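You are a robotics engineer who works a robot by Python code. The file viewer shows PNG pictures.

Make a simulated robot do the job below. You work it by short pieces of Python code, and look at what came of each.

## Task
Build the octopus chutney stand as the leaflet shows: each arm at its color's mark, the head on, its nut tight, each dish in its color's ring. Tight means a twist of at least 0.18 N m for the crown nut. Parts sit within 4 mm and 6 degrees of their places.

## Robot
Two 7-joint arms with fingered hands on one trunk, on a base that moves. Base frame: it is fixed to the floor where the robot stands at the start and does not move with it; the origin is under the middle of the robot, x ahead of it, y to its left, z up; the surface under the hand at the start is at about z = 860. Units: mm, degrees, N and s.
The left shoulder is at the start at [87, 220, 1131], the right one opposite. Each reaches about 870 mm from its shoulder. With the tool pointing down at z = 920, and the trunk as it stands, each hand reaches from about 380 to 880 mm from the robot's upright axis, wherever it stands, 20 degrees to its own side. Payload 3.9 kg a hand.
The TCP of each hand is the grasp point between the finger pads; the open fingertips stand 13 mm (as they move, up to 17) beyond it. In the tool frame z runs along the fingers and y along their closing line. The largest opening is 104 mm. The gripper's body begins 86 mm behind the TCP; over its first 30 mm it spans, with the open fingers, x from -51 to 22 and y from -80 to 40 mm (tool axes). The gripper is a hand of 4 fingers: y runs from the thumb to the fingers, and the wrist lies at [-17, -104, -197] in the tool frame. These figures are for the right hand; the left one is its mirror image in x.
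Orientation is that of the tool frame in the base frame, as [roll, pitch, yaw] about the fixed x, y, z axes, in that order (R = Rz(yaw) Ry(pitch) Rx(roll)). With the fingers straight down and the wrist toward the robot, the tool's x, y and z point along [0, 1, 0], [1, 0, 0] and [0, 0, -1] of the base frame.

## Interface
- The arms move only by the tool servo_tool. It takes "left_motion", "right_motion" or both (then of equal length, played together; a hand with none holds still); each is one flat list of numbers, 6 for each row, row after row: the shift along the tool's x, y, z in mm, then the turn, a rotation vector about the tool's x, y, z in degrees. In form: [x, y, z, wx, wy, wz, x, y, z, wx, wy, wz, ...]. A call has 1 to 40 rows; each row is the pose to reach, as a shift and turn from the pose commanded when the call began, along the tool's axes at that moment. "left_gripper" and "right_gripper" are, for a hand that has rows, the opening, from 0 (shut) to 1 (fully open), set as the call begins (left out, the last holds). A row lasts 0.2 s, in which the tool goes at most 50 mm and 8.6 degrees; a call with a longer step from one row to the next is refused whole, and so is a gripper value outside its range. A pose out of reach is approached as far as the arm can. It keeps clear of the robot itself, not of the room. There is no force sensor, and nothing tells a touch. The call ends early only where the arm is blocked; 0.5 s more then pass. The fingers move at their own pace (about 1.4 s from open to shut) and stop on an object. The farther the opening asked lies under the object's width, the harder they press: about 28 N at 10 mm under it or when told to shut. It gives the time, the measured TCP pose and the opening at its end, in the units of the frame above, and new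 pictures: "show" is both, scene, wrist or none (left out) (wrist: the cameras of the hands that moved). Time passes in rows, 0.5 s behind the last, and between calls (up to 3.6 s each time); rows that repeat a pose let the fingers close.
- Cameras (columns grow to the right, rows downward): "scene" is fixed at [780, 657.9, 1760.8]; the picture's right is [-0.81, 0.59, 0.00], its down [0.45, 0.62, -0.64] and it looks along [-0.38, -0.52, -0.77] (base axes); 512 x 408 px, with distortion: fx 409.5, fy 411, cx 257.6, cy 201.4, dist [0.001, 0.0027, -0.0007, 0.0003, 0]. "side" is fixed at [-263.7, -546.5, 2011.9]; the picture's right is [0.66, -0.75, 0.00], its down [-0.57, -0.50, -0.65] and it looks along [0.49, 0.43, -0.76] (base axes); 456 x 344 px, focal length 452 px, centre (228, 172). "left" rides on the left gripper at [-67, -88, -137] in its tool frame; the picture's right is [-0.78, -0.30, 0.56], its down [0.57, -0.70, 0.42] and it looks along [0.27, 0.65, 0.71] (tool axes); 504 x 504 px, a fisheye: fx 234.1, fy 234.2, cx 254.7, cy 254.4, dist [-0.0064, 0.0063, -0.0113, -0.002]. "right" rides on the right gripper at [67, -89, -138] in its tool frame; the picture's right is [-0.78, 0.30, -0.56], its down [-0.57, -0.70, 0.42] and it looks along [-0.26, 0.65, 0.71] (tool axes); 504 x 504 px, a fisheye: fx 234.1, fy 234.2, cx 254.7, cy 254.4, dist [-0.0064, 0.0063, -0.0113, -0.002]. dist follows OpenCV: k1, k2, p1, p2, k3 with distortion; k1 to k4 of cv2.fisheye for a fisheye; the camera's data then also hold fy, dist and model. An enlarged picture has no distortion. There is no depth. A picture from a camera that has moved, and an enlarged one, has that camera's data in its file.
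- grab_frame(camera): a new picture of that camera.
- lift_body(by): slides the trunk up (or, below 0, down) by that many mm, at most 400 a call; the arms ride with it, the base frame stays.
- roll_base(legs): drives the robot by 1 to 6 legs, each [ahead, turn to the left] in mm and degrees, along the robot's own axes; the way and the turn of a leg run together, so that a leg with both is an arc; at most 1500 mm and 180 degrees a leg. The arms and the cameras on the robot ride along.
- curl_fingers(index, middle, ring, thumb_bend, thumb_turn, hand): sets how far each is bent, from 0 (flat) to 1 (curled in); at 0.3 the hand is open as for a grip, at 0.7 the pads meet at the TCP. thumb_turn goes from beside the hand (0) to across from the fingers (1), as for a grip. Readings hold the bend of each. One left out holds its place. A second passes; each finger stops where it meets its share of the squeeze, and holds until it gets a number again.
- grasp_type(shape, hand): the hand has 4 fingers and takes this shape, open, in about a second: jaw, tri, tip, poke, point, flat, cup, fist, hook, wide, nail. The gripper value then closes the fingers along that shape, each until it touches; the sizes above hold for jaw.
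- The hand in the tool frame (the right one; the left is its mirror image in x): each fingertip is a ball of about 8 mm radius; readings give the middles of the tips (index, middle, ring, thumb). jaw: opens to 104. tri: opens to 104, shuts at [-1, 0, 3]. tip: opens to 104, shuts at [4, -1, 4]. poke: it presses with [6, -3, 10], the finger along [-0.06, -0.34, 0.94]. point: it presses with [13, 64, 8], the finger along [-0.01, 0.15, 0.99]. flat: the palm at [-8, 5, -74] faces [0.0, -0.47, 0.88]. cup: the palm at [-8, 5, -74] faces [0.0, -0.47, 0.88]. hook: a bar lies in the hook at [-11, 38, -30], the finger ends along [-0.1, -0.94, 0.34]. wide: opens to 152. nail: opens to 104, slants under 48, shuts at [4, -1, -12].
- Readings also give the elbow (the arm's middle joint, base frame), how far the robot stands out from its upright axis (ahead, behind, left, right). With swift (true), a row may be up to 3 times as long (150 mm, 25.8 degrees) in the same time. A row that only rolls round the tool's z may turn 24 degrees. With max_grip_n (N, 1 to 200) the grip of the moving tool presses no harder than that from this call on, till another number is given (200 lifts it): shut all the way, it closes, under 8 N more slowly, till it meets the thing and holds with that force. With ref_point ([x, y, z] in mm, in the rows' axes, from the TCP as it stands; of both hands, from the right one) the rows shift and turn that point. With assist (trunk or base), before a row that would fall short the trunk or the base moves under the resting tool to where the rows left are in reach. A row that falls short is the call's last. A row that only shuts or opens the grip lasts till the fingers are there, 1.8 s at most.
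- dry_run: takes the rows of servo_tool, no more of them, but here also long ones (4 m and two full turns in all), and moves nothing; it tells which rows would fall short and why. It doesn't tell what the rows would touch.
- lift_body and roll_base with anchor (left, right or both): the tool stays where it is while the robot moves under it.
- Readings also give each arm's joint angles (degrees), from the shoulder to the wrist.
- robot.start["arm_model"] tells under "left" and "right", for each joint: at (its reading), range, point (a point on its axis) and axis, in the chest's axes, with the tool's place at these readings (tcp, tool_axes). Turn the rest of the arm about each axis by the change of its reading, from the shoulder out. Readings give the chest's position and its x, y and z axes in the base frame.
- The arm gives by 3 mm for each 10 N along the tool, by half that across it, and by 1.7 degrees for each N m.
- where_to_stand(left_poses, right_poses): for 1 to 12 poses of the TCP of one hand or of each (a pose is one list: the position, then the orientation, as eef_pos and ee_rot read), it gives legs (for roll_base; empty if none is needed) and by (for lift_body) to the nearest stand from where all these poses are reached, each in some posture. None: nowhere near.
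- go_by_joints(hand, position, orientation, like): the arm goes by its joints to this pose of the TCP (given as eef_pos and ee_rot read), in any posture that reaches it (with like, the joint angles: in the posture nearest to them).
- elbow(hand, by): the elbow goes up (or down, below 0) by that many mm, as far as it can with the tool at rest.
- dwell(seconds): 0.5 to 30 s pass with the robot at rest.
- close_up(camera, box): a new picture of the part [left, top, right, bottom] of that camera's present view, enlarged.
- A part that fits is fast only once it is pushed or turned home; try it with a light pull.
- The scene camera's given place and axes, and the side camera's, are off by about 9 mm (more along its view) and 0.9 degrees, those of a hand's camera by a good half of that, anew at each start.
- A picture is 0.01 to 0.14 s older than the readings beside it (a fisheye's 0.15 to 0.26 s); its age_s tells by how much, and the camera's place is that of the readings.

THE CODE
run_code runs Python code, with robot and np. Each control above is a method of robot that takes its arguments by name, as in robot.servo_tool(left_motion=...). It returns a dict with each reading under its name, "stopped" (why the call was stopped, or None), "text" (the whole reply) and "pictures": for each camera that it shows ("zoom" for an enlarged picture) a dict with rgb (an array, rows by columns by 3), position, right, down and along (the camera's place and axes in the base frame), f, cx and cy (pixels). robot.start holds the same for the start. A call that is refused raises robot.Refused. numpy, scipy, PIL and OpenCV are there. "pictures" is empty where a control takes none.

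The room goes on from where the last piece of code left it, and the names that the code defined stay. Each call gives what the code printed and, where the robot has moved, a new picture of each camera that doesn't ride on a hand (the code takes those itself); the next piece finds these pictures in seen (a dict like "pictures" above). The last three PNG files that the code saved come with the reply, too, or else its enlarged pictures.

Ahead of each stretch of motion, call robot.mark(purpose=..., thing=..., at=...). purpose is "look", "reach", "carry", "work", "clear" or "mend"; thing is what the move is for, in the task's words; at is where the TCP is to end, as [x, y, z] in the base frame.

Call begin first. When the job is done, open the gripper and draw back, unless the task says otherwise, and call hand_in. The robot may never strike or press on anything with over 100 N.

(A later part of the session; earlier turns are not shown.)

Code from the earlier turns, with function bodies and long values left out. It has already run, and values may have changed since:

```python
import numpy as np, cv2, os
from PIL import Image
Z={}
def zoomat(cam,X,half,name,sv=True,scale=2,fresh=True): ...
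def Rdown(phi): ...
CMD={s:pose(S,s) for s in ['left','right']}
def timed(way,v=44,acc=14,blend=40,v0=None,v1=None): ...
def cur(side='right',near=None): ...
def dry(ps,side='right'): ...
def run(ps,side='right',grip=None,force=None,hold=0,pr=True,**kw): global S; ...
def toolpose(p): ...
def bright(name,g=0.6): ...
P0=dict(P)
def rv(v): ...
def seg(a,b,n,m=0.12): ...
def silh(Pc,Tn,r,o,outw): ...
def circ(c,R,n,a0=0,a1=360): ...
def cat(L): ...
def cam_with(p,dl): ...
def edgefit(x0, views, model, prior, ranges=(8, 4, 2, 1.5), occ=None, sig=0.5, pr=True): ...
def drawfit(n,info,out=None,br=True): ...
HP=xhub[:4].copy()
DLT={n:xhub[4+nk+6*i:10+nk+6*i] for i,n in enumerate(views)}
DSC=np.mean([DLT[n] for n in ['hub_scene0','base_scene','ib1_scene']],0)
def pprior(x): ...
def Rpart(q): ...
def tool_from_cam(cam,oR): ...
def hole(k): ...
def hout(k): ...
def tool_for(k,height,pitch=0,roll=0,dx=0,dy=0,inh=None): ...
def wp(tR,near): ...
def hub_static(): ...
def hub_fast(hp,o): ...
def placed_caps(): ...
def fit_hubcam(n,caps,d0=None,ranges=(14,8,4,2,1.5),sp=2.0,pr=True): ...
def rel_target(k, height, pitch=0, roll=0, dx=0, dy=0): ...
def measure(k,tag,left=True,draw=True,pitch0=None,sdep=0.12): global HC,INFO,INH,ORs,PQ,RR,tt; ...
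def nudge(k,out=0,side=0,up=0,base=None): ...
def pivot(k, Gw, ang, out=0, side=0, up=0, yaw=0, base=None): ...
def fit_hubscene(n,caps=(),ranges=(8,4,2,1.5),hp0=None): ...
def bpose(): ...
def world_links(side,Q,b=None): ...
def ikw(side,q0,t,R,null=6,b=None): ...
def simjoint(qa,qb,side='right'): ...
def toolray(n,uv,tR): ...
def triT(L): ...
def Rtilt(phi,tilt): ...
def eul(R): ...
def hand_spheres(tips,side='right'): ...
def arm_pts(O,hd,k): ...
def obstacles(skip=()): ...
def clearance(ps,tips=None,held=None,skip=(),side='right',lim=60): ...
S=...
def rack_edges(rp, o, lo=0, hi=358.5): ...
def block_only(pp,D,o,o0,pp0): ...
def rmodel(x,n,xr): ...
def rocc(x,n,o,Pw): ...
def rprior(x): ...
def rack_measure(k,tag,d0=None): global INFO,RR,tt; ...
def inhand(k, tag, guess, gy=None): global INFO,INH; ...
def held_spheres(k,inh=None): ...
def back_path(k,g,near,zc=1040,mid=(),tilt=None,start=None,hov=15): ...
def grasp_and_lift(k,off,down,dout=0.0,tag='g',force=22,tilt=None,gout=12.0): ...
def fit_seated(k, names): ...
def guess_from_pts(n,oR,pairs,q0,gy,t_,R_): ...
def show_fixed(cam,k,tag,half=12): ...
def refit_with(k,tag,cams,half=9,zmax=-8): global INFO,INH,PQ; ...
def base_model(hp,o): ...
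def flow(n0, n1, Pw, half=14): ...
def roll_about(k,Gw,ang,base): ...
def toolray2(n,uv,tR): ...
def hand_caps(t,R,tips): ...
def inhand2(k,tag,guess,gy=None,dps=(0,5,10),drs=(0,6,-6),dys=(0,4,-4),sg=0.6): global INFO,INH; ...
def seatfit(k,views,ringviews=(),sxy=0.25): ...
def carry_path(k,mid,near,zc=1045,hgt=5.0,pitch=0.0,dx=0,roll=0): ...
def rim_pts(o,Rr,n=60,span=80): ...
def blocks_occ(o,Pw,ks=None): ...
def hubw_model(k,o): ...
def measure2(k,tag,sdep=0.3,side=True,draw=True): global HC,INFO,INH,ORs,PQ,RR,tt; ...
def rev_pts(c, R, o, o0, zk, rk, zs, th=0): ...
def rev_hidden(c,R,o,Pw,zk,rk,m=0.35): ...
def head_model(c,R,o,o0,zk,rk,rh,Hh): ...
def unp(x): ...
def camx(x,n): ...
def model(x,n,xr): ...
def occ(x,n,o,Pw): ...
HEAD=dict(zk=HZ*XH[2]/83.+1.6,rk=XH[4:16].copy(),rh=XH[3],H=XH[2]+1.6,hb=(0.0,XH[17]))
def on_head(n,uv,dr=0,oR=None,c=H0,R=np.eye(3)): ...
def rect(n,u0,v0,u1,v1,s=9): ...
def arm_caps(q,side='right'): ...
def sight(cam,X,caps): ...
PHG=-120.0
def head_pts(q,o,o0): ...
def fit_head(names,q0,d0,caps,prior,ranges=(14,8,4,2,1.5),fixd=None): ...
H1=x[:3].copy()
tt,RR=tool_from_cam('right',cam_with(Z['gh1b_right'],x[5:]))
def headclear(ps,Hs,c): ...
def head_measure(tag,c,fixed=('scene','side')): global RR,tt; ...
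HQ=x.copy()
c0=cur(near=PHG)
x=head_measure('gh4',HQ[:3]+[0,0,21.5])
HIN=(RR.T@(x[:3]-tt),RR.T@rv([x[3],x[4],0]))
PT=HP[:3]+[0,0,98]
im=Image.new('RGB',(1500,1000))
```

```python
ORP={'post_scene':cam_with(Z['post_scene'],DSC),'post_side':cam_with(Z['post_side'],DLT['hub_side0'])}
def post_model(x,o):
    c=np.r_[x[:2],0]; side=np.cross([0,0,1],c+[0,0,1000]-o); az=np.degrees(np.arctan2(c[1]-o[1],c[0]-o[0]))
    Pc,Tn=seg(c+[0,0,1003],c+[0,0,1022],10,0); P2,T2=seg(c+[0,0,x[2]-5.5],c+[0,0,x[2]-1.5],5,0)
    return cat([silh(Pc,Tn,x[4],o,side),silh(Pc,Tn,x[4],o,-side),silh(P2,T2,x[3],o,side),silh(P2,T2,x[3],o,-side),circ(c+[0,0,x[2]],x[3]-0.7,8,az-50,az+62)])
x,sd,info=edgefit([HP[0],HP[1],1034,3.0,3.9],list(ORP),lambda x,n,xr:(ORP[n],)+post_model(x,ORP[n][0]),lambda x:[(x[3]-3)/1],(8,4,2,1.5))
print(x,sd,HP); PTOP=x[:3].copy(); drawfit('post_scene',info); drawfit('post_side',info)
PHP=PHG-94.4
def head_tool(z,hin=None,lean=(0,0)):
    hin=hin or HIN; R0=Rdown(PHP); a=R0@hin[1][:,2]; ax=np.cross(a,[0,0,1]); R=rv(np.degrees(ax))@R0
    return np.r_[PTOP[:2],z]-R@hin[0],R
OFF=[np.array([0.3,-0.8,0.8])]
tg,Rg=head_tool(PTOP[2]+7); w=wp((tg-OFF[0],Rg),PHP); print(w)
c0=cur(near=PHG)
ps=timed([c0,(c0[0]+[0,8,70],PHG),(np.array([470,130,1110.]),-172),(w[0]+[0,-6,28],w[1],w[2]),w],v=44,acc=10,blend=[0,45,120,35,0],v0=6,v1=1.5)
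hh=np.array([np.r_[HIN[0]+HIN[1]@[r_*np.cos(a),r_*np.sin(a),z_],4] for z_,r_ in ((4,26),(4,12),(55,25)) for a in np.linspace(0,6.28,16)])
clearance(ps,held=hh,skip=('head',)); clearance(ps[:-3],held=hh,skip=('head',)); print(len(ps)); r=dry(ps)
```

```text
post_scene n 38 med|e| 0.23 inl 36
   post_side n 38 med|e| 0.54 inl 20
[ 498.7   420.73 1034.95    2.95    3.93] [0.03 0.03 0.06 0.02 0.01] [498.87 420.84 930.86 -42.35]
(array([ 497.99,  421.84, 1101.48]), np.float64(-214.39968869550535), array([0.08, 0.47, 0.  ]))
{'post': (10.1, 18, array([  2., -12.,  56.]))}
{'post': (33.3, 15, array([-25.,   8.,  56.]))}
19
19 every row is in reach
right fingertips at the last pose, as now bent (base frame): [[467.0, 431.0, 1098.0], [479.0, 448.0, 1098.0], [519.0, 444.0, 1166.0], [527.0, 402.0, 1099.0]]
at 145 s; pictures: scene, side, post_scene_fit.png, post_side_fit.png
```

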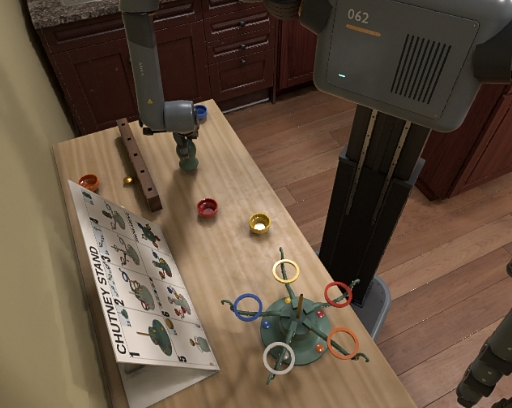

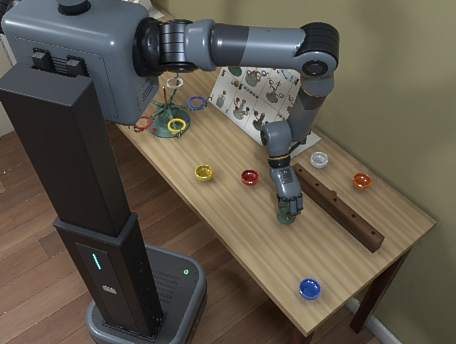

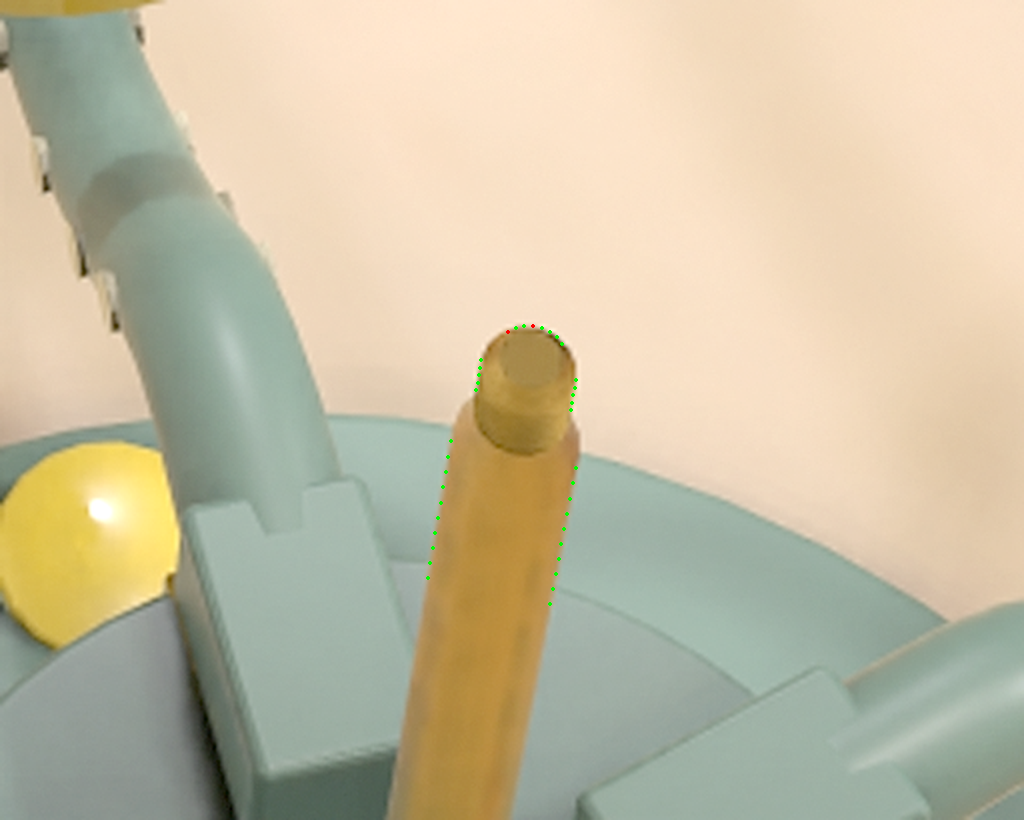

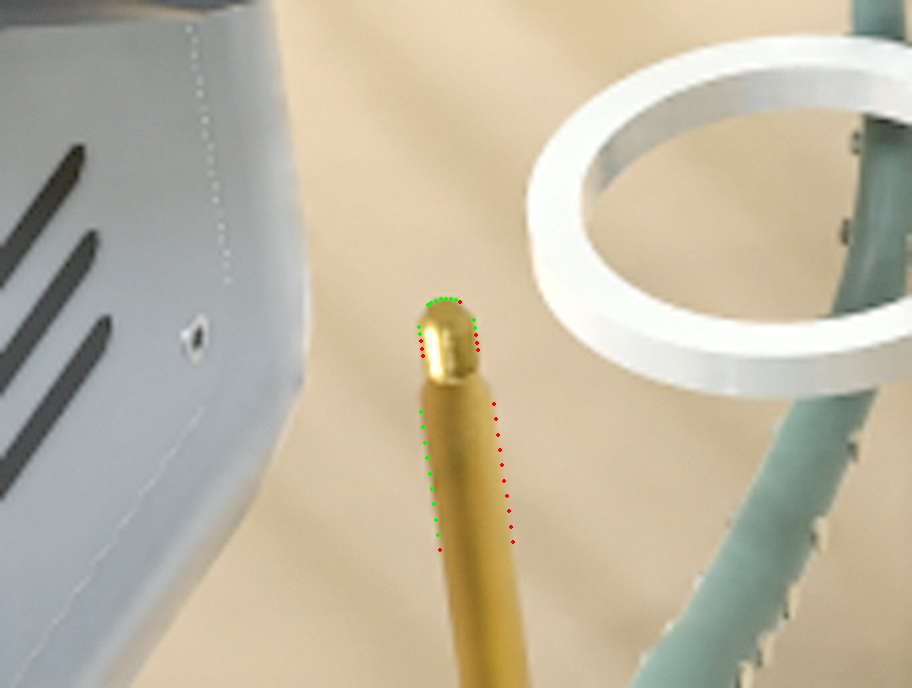

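```python
run(ps,hold=2)
FIXD={}
def head_on_post(tag,draw=True,fixed=('scene','side')):
    global tt,RR,HIN,HQ,INFO
    tc,Rc=CMD['right']; tt,RR=tc+OFF[0],Rc; c=tt+RR@HIN[0]; a=RR@HIN[1][:,2]; names=[]
    for cam in fixed:
        n=tag+'_'+cam; zoomat(cam,c+[0,0,32],24 if cam=='scene' else 18,n,sv=False); names.append(n); FIXD[n]=DSC if cam=='scene' else DLT['hub_side0']
    zoomat('right',c+[0,0,40],85,tag+'_right',sv=False); names.append(tag+'_right')
    caps=hand_caps(tt,RR,S['right_fingertips']); t_,R_=toolpose(Z[tag+'_right']); d0=np.r_[tt-t_,0,0,0]
    x,sd,INFO=fit_head(names,np.r_[c,-np.degrees(a[1]),np.degrees(a[0])],d0,caps,lambda x:np.r_[(x[:3]-c)/5,x[3:5]/3.0,(x[5:8]-d0[:3])/3,x[8:]/0.2],fixd=FIXD)
    tt,RR=tool_from_cam('right',cam_with(Z[tag+'_right'],x[5:])); Rh=rv([x[3],x[4],0]); old=HIN; HIN=(RR.T@(x[:3]-tt),RR.T@Rh); HQ=x
    print('  bottom rel post top',(x[:3]-PTOP).round(2),'axis lean (deg toward x,y)',np.degrees(Rh[:2,2]).round(2),'sd',sd[:5].round(2),'| tool-cmd',tt-tc,'in hand',HIN[0],HIN[0]-old[0])
    if draw:
        for n in names: drawfit(n,INFO)
    return x
x=head_on_post('ih1')
```

```text
t 149.4 stop None pos [496.1, 421.1, 1100.4] rot [-179.9, -0.6, -124.1] w 46.6
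  q [75.9, 48.2, -97.1, 94.7, -52.6, 50.1, 95.1] chest [129.8, 255.8, 1440.7] base [131.0, 254.7, 22.6]
  tips [[9.3, 30.4, 3.8], [-10.5, 29.0, 4.0], [-29.9, -4.2, -63.7], [-0.1, -35.0, 3.1]] bend [0.53, 0.54, 1.0, 0.51, 1.0]
  err [-1.89 -0.74 -1.08] [-0.12  0.05  0.3 ]
   ih1_scene n 39 med|e| 0.33 inl 33
   ih1_side n 41 med|e| 0.27 inl 32
   ih1_right n 58 med|e| 0.39 inl 50
  bottom rel post top [-2.98 -1.83  5.65] axis lean (deg toward x,y) [-0.08  0.52] sd [0.05 0.05 0.05 0.08 0.07] | tool-cmd [-2.5  -2.06  0.37] in hand [-0.13 -0.21 61.27] [0.34 0.22 0.94]
at 149 s; pictures: scene, side, ih1_scene_fit.png, ih1_side_fit.png, ih1_right_fit.png
```

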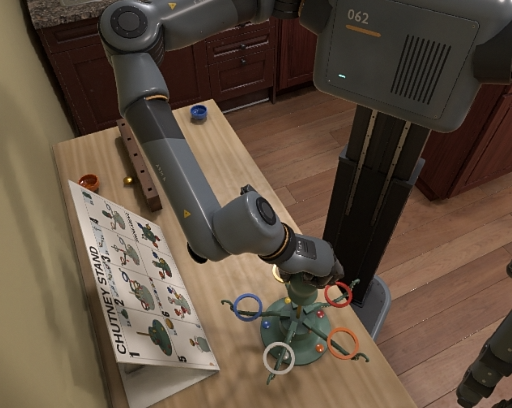

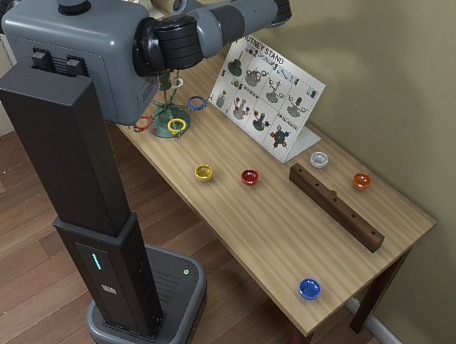

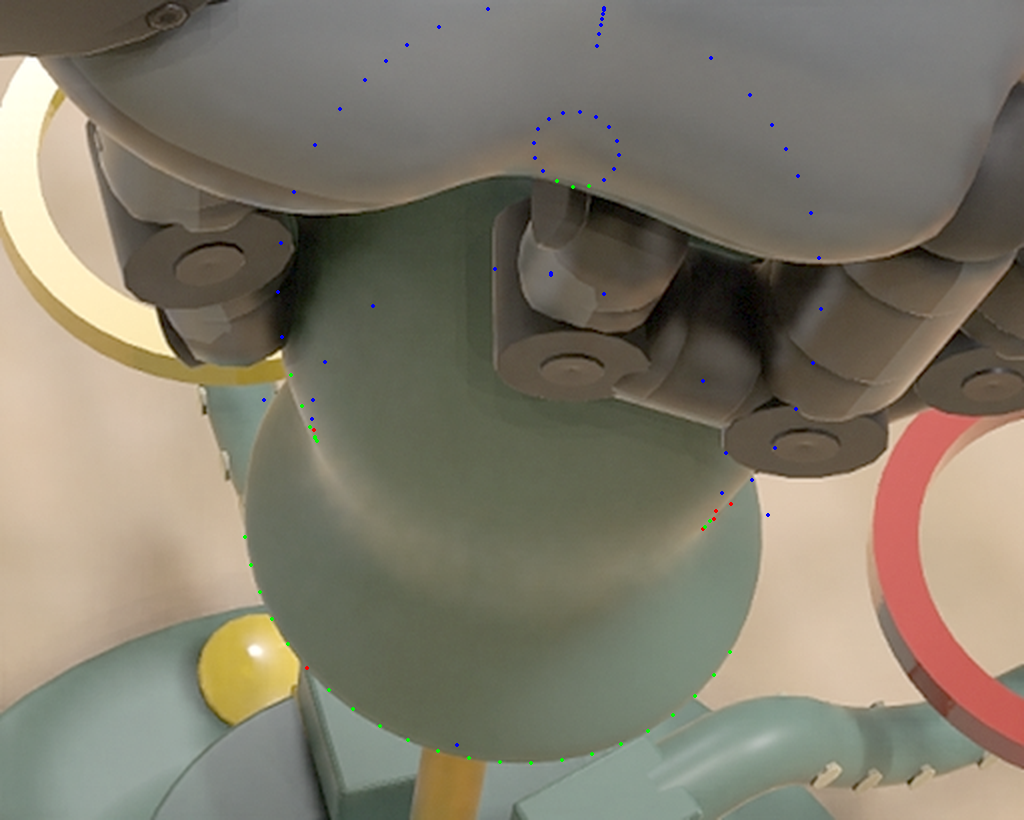

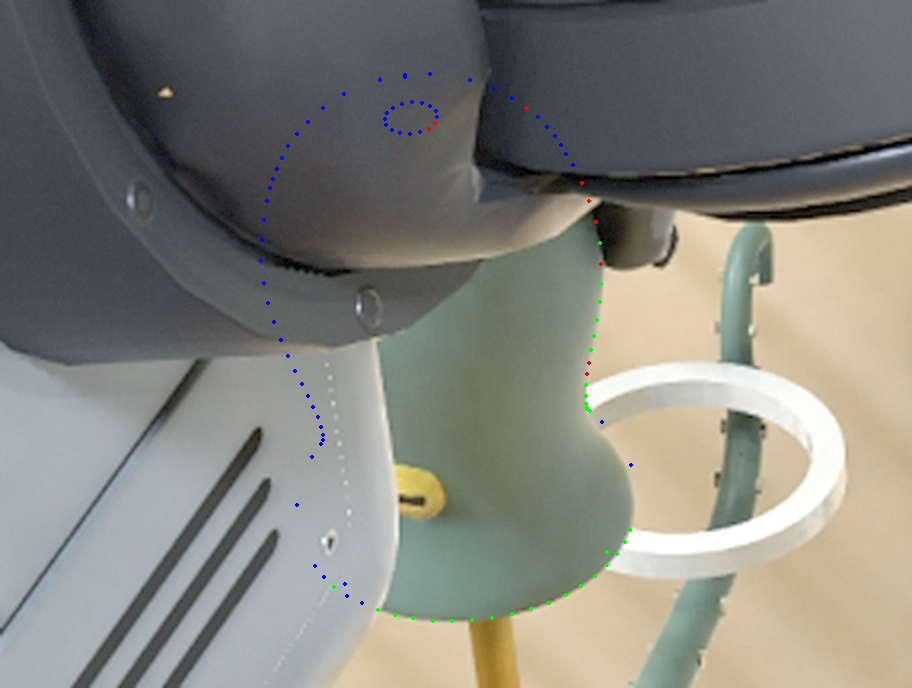

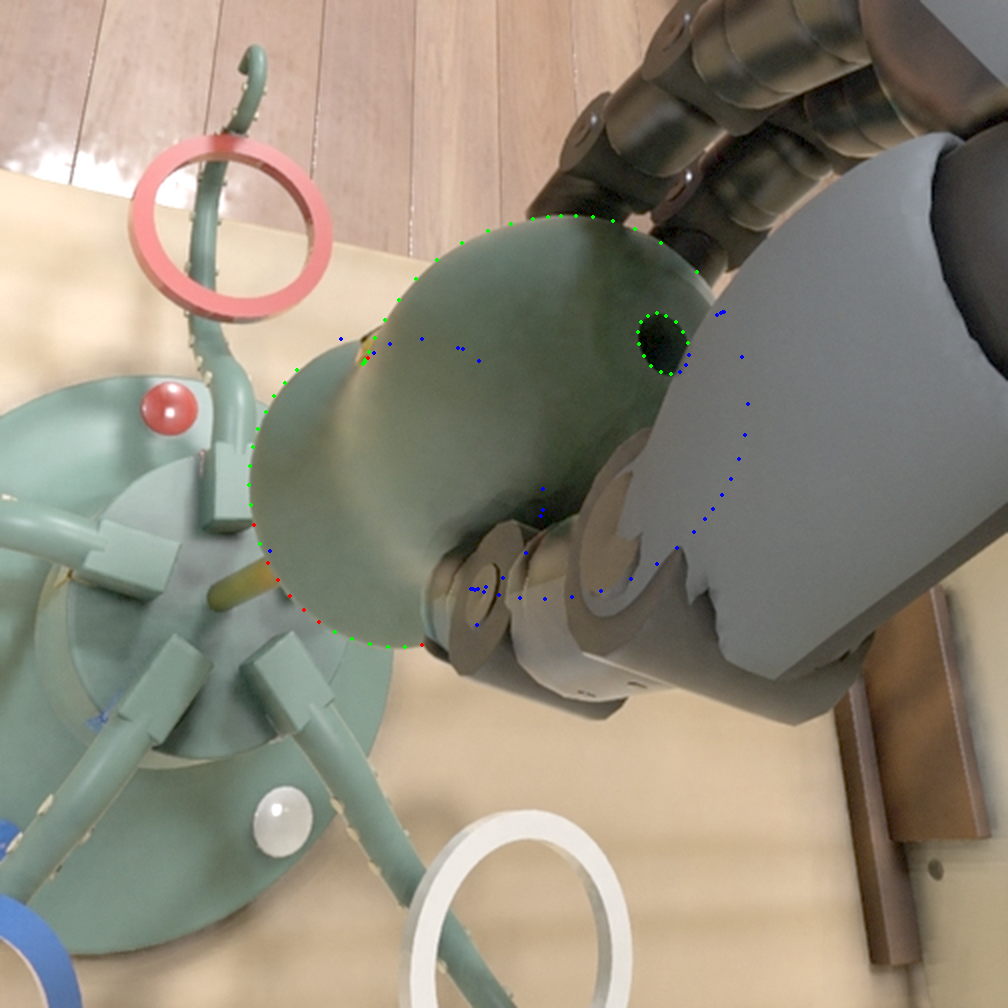

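```python
OFF=[tt-CMD['right'][0]]
def shift(d,side='right',base=None):
    tc,Rc=base or CMD[side]; return (tc+np.array(d,float),Rc)
run([shift([1.3,0.8,-0.8]),shift([2.4,1.45,-2.2]),shift([2.55,1.55,-3.0])],hold=1)
x=head_on_post('ih2')
```

```text
t 150.3 stop None pos [500.8, 423.7, 1098.5] rot [-179.9, -0.6, -124.1] w 46.6
  q [75.6, 47.5, -97.0, 93.4, -52.3, 50.4, 94.4] chest [129.9, 256.0, 1440.6] base [131.0, 254.7, 22.7]
  tips [[9.3, 30.4, 3.8], [-10.5, 29.0, 4.0], [-29.9, -4.2, -63.7], [-0.1, -35.0, 3.1]] bend [0.53, 0.54, 1.0, 0.51, 1.0]
  err [0.26 0.31 0.02] [-0.12  0.05  0.3 ]
   ih2_scene n 36 med|e| 0.28 inl 28
   ih2_side n 44 med|e| 0.39 inl 32
   ih2_right n 56 med|e| 0.34 inl 43
  bottom rel post top [0.79 0.99 3.38] axis lean (deg toward x,y) [0.27 0.79] sd [0.05 0.05 0.05 0.07 0.07] | tool-cmd [-0.72 -0.76  1.46] in hand [-0.02  0.06 61.62] [0.11 0.27 0.35]
at 150 s; pictures: scene, side, ih2_scene_fit.png, ih2_side_fit.png, ih2_right_fit.png
```

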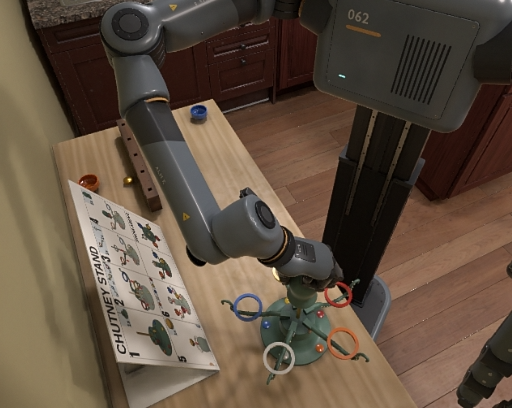

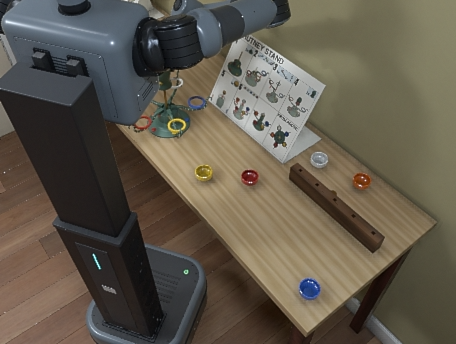

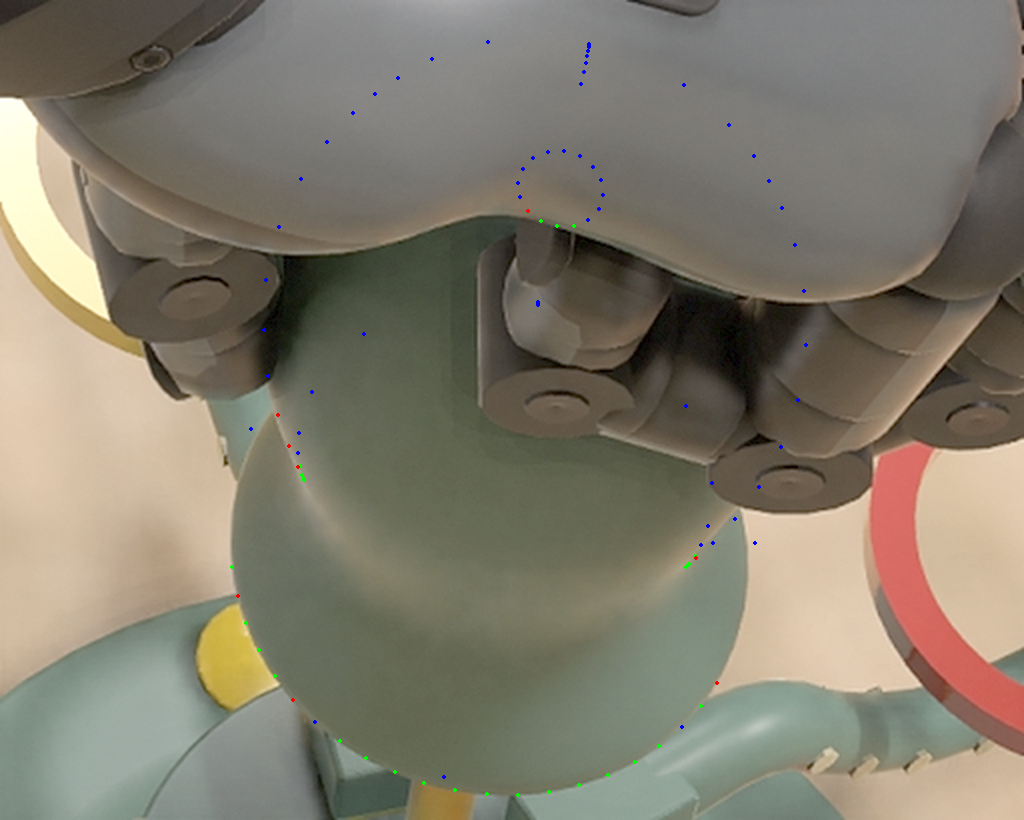

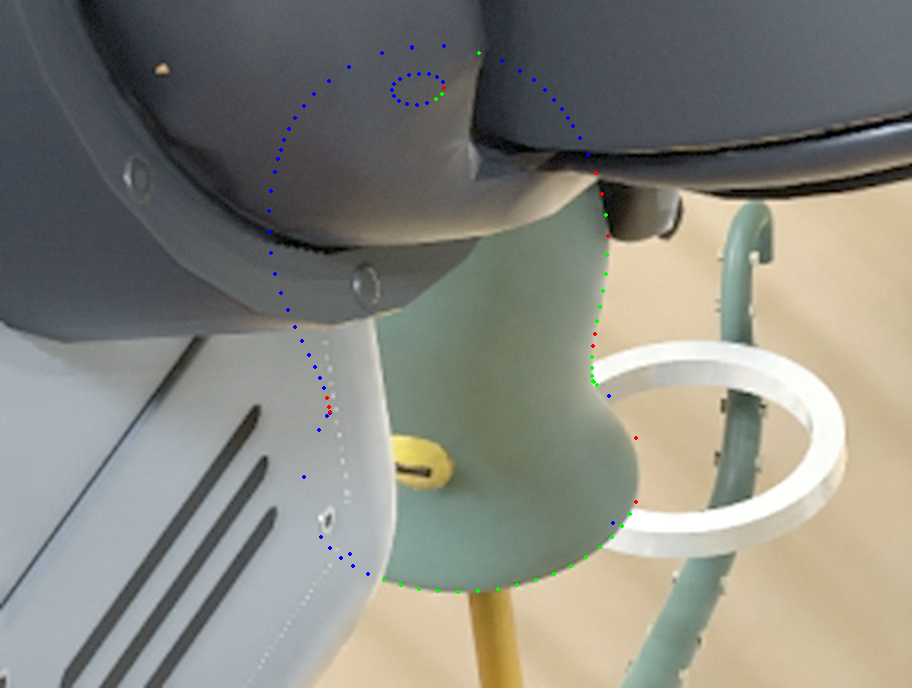

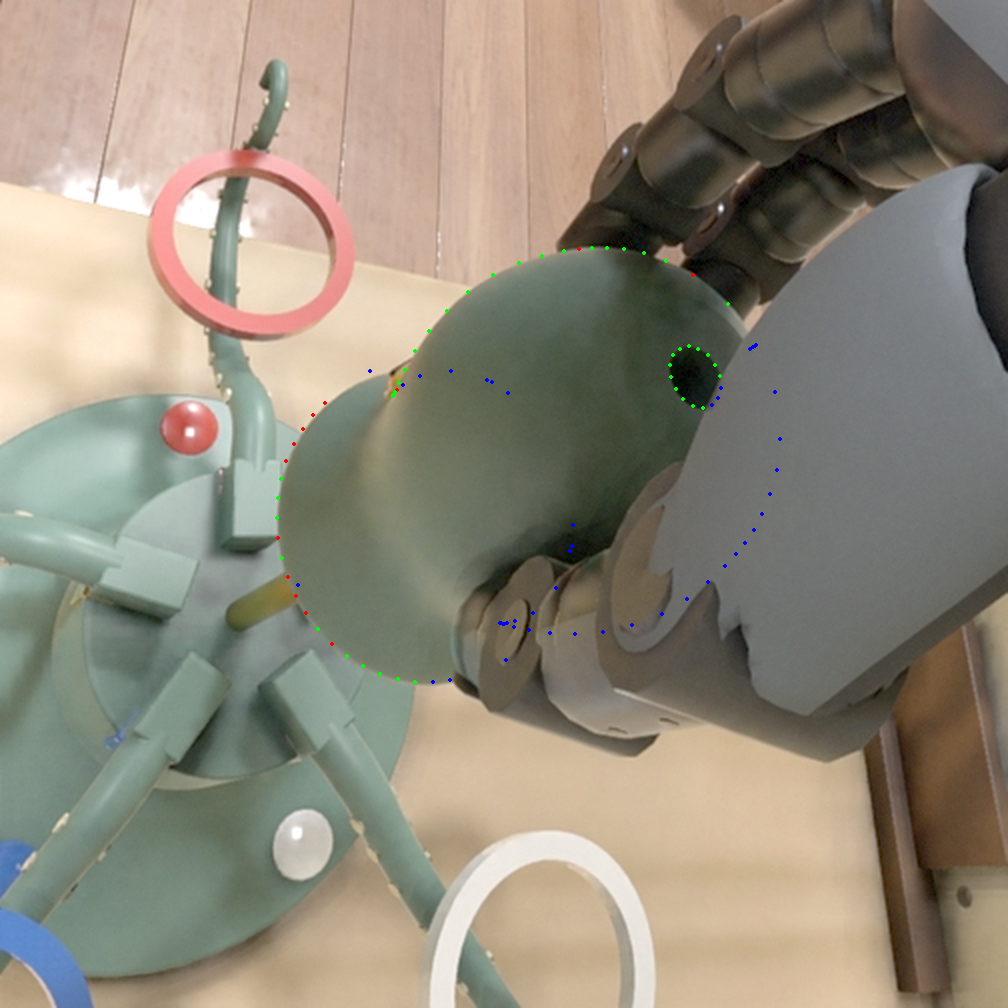

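```python
OFF=[tt-CMD['right'][0]]
run([shift([-0.4,-0.55,-1.2]),shift([-0.55,-0.7,-3.5]),shift([-0.55,-0.7,-6.5]),shift([-0.55,-0.7,-9.0])],hold=1)
x=head_on_post('ih3')
```

```text
t 151.4 stop None pos [499.2, 423.3, 1088.9] rot [-179.9, -0.6, -124.1] w 46.6
  q [74.8, 46.9, -97.3, 92.6, -52.6, 49.9, 93.7] chest [130.0, 256.0, 1440.7] base [131.0, 254.7, 22.7]
  tips [[9.3, 30.4, 3.8], [-10.5, 29.0, 4.0], [-29.9, -4.2, -63.7], [-0.1, -35.0, 3.1]] bend [0.53, 0.54, 1.0, 0.51, 1.0]
  err [-0.79  0.61 -0.58] [-0.12  0.05  0.3 ]
   ih3_scene n 36 med|e| 0.27 inl 26
   ih3_side n 46 med|e| 0.48 inl 30
   ih3_right n 57 med|e| 0.34 inl 47
  bottom rel post top [ 1.03  0.17 -6.21] axis lean (deg toward x,y) [0.49 0.98] sd [0.05 0.05 0.05 0.09 0.08] | tool-cmd [ 0.23 -0.56  0.72] in hand [ 0.13 -0.02 61.48] [ 0.14 -0.08 -0.14]
at 151 s; pictures: scene, side, ih3_scene_fit.png, ih3_side_fit.png, ih3_right_fit.png
```

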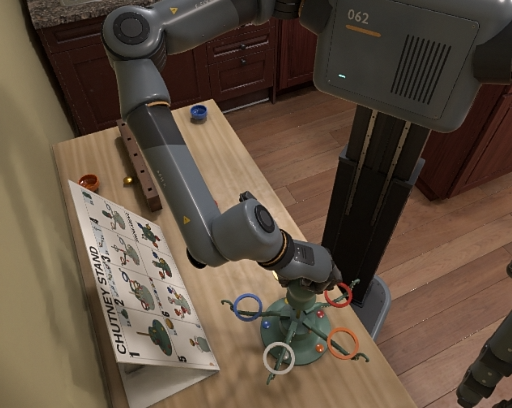

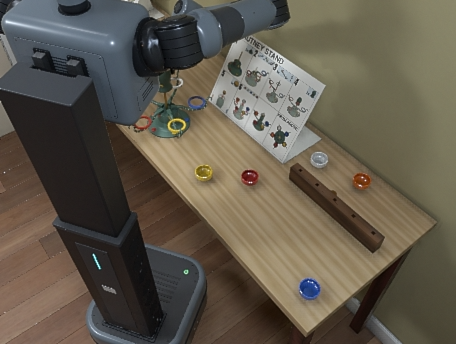

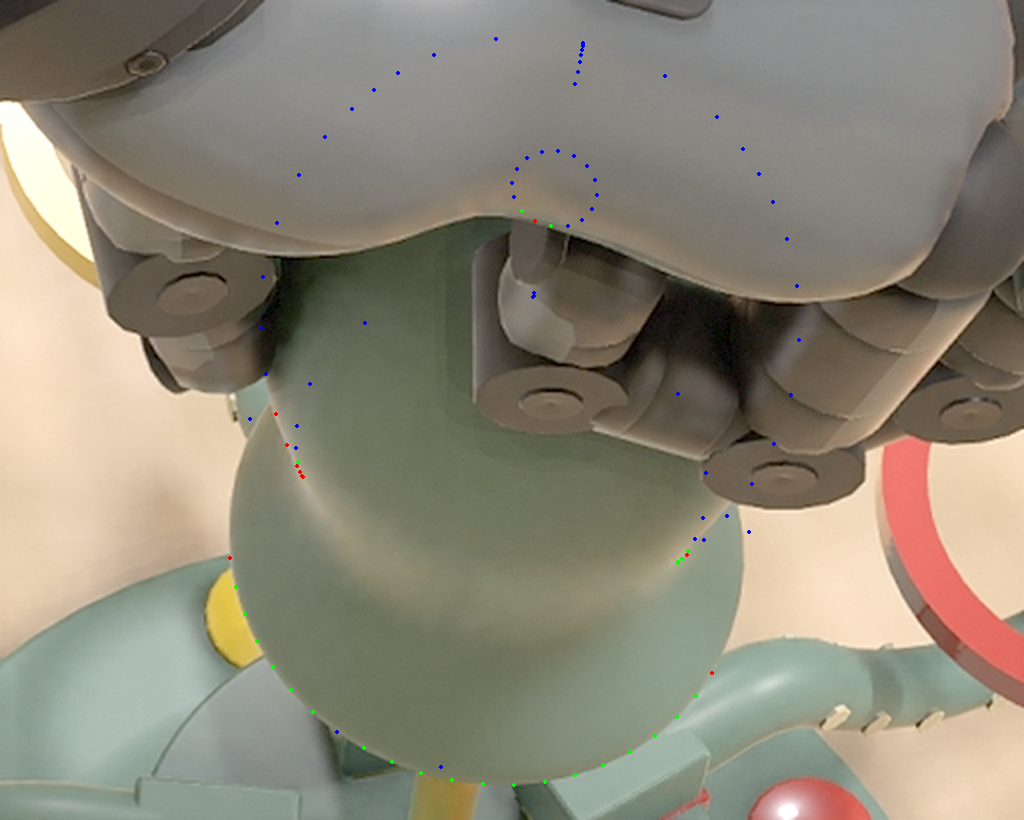

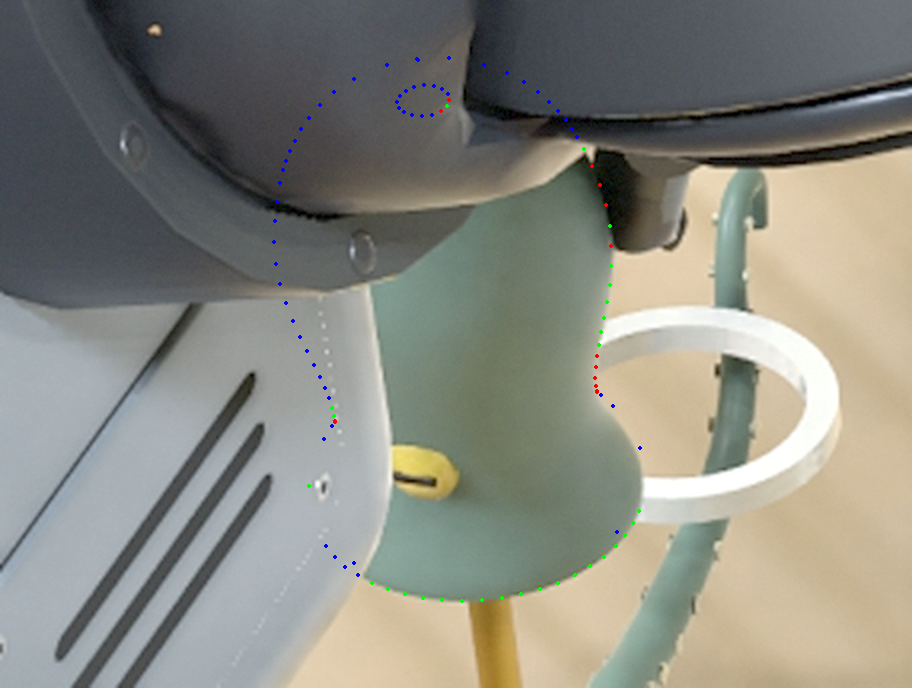

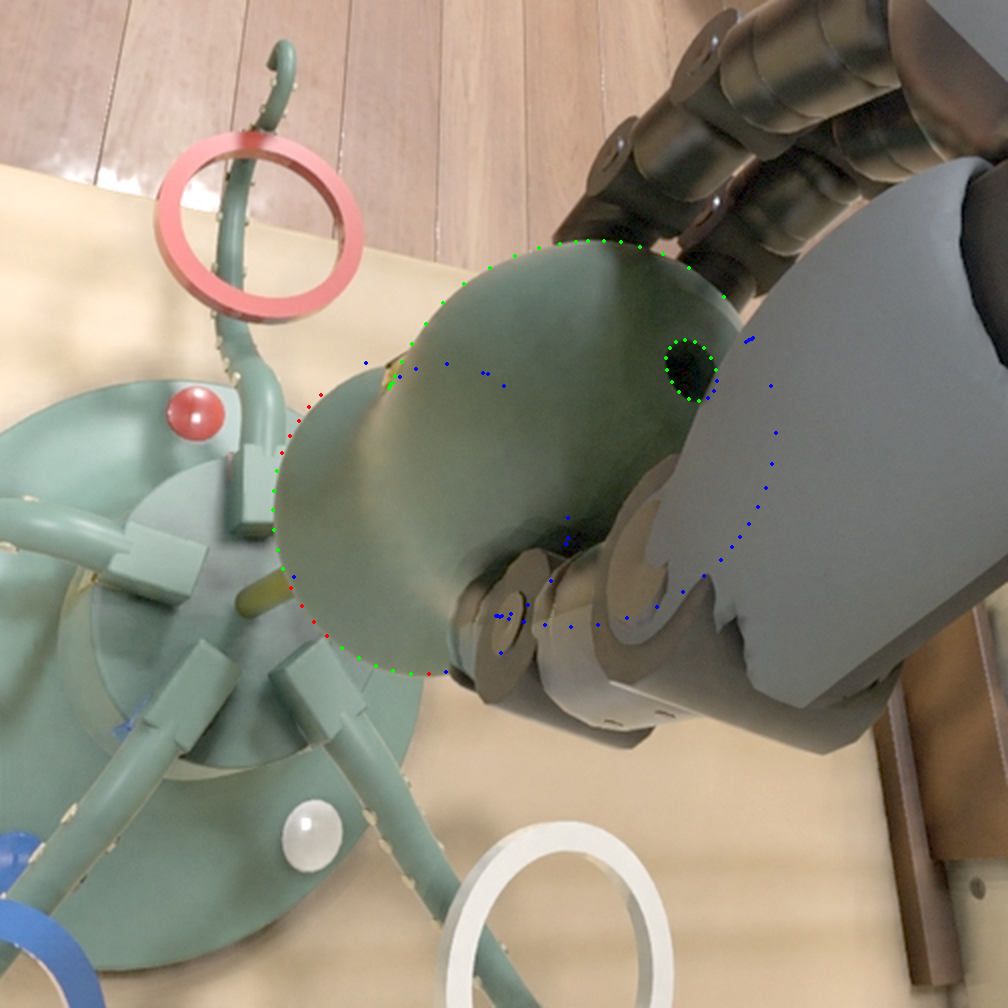

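```python
def eye_az(n,uv,dr,q): 
    oR=cam_with(Z[n],DLT['hub_side0'] if 'side' in n else DSC); return on_head(n,uv,dr,oR=oR,c=q[:3],R=rv([q[3],q[4],0]))[:2]
print(eye_az('ih3_side',(416,480),3.5,HQ),eye_az('ih3_side',(458,477),0.5,HQ),'want pupil',hout('r')+34.05-360,'outer corner',hout('r')+34.05+17-360)
OFF=[tt-CMD['right'][0]]
tc,Rc=CMD['right']; Rn=rv([0.6,-0.3,0])@Rc; w=wp((tc+[-1.1,-0.8,-44],Rn),PHP); c0=cur(near=PHP)
ps=timed([c0,(c0[0]+[-0.8,-0.45,-8],c0[1],(c0[2]+w[2])/2),w],v=8,acc=2.5,blend=3,v0=2,v1=2.5)
run(ps,hold=1); x=head_on_post('ih4')
zoomat('scene',HP[:3]+[0,0,10],42,'chk_scene',sv=False); print(flow('hub5_scene','chk_scene',[P0['dotr'],P0['dotb'],P0['doto']]))
```

```text
(array([-23.42, -13.05,  24.12]), np.float64(-150.88395186416378)) (array([-16.94, -16.62,  22.82]), np.float64(-135.5440696127797)) want pupil -152.3 outer corner -135.3
t 153.3 stop None pos [499.1, 422.6, 1045.4] rot [180.0, 0.3, -124.2] w 46.6
  q [70.5, 43.9, -98.6, 88.5, -53.9, 47.0, 90.0] chest [129.9, 255.9, 1440.7] base [131.0, 254.7, 22.7]
  tips [[9.3, 30.4, 3.8], [-10.5, 29.0, 4.0], [-29.9, -4.2, -63.7], [0.4, -34.9, 2.9]] bend [0.53, 0.54, 1.0, 0.51, 1.0]
  err [ 0.21  0.71 -0.08] [ 0.08 -0.07  0.2 ]
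   ih4_scene n 35 med|e| 0.53 inl 23
   ih4_side n 81 med|e| 0.28 inl 62
   ih4_right n 57 med|e| 0.18 inl 54
  bottom rel post top [  0.44   0.63 -49.41] axis lean (deg toward x,y) [-0.23 -0.36] sd [0.06 0.05 0.06 0.08 0.08] | tool-cmd [-0.49  0.24  0.41] in hand [ 0.67 -0.89 60.35] [ 0.55 -0.87 -1.13]
[(1.0, [-0.01, 0.01]), (0.74, [-0.03, 0.11]), (1.0, [0.01, -0.01])]
at 153 s; pictures: scene, side, ih4_scene_fit.png, ih4_side_fit.png, ih4_right_fit.png
```

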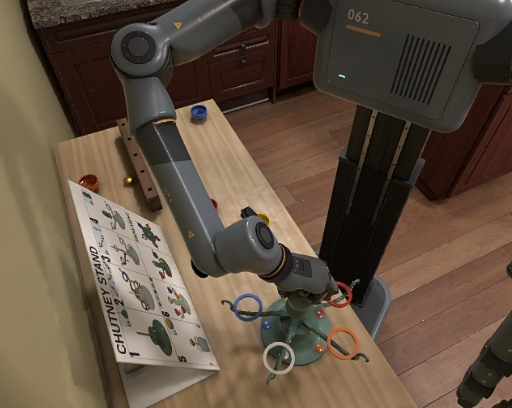

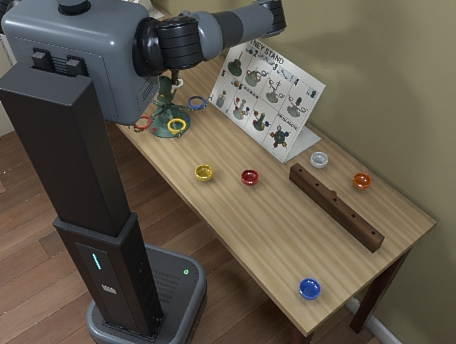

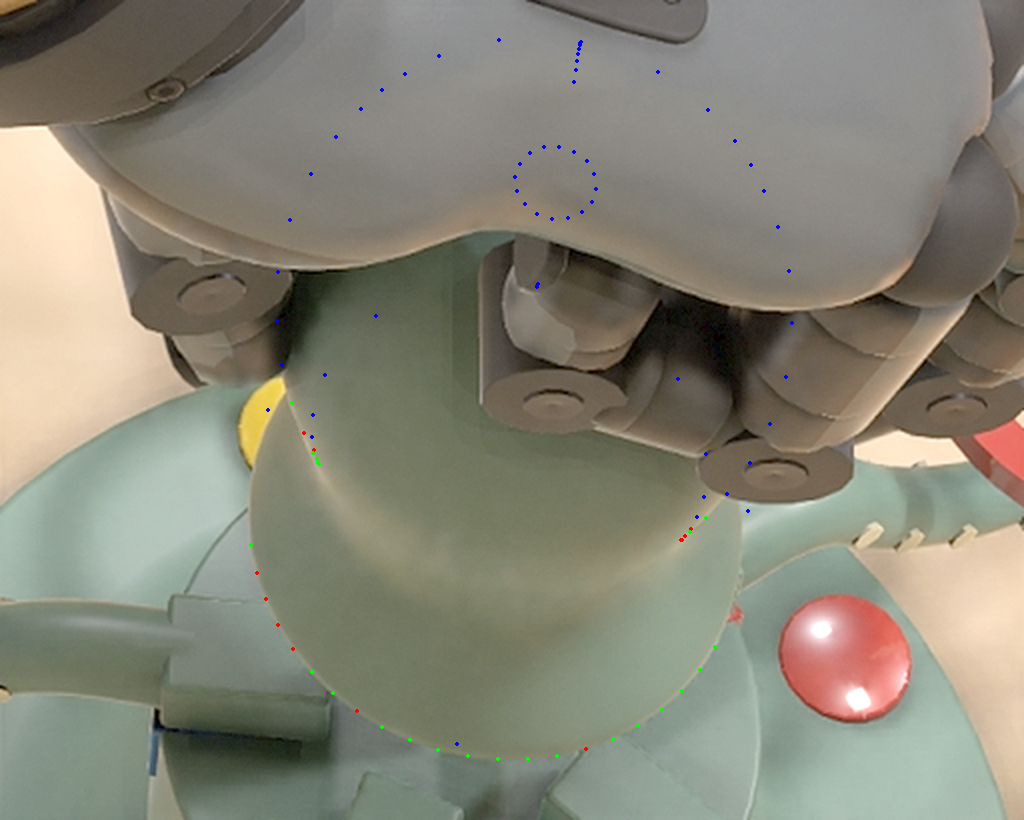

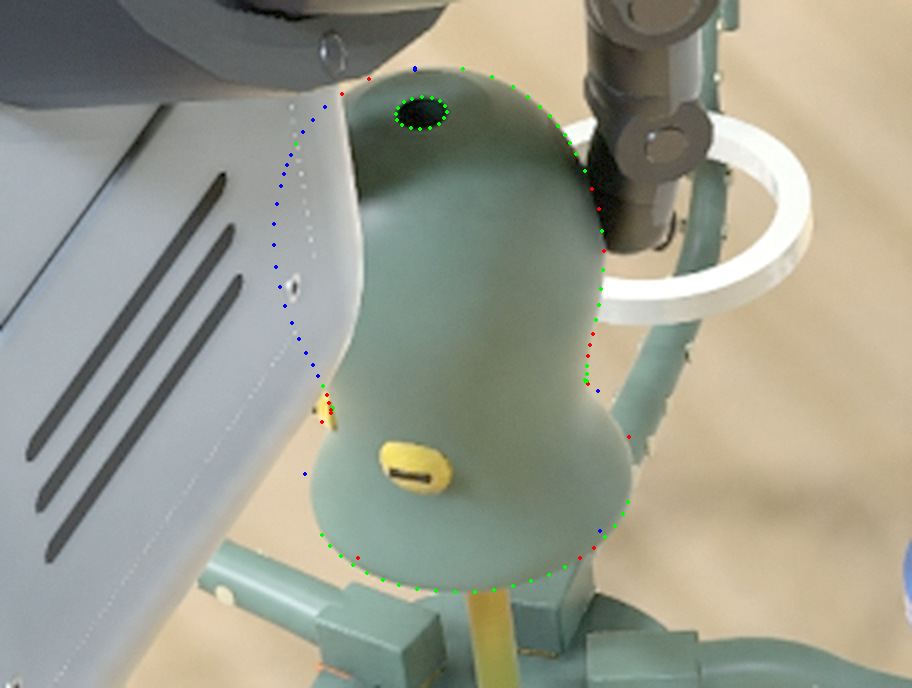

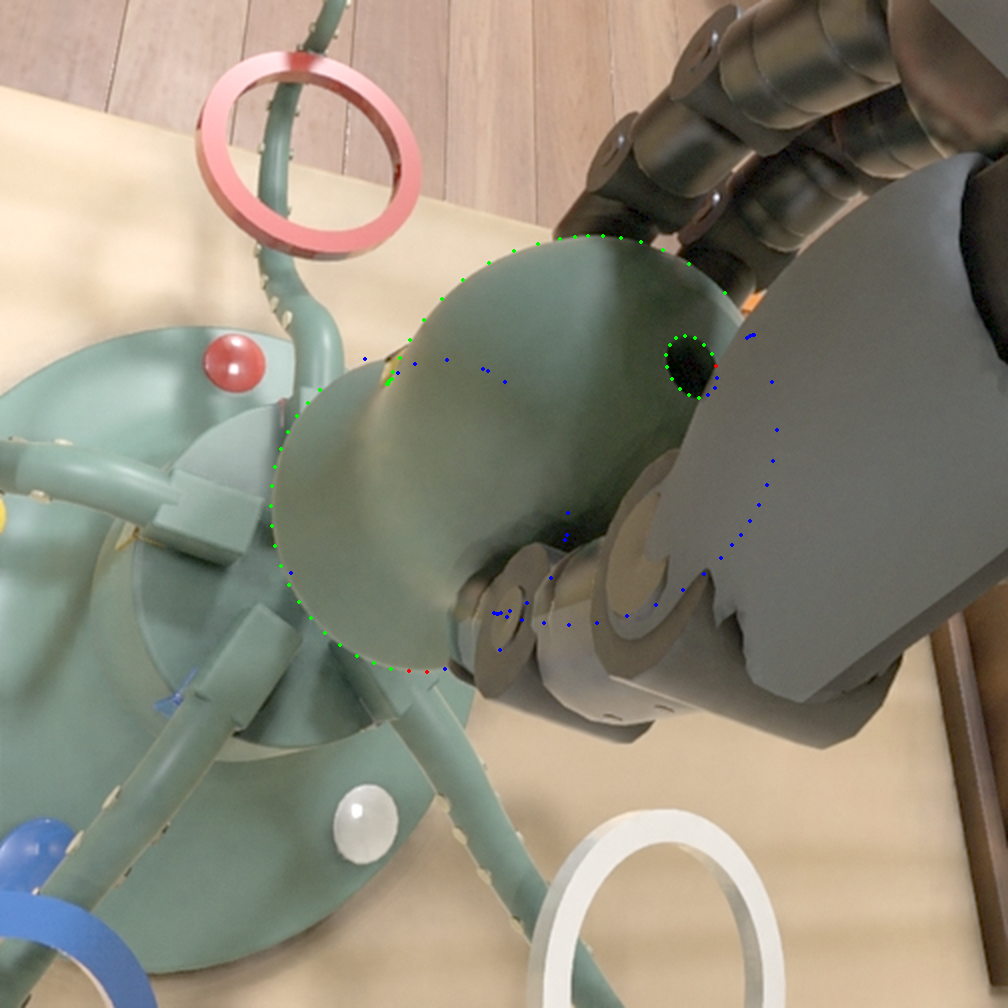

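```python
print(eye_az('ih4_side',(410,476),3.5,HQ),eye_az('ih4_side',(416,466),1.5,HQ),'want',hout('r')+34.05-360)
OFF=[tt-CMD['right'][0]]; c0=cur(near=PHP)
ps=timed([c0,(c0[0]+[-0.2,-0.3,-44.5],c0[1]-0.5,c0[2])],v=9,acc=2.5,v0=3,v1=1.0)
run(ps,hold=1); HIN=(HIN[0]-[0,0,1.5],HIN[1]); x=head_on_post('ih5')
print('bottom z',HQ[2],'above hub',HQ[2]-HP[2],'top',HQ[2]+HEAD['H'])
```

```text
(array([-23.58, -12.86,  24.53]), np.float64(-151.39351281595617)) (array([-21.58, -12.41,  25.32]), np.float64(-150.10294014368841)) want -152.3
t 155.2 stop None pos [498.0, 422.6, 1003.2] rot [180.0, 0.3, -124.7] w 46.2
  q [66.4, 40.4, -99.5, 83.3, -54.1, 45.1, 86.6] chest [129.5, 255.7, 1440.8] base [131.0, 254.7, 22.7]
  tips [[9.3, 30.4, 3.8], [-10.5, 29.0, 4.0], [-29.9, -4.2, -63.7], [-1.4, -34.8, 3.3]] bend [0.53, 0.54, 1.0, 0.51, 1.0]
  err [-0.69  1.01  2.22] [ 0.08 -0.07  0.2 ]
   ih5_scene n 35 med|e| 0.26 inl 27
   ih5_side n 80 med|e| 0.38 inl 61
   ih5_right n 55 med|e| 0.30 inl 44
  bottom rel post top [  0.06   0.49 -91.52] axis lean (deg toward x,y) [-0.02 -0.43] sd [0.05 0.05 0.06 0.1  0.08] | tool-cmd [-0.85  0.15  2.27] in hand [ 0.21 -1.09 59.82] [-0.46 -0.2   0.97]
bottom z 943.4261633411821 above hub 12.566163341182119 top 1028.3401846811698
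at 155 s; pictures: scene, side, ih5_scene_fit.png, ih5_side_fit.png, ih5_right_fit.png
```

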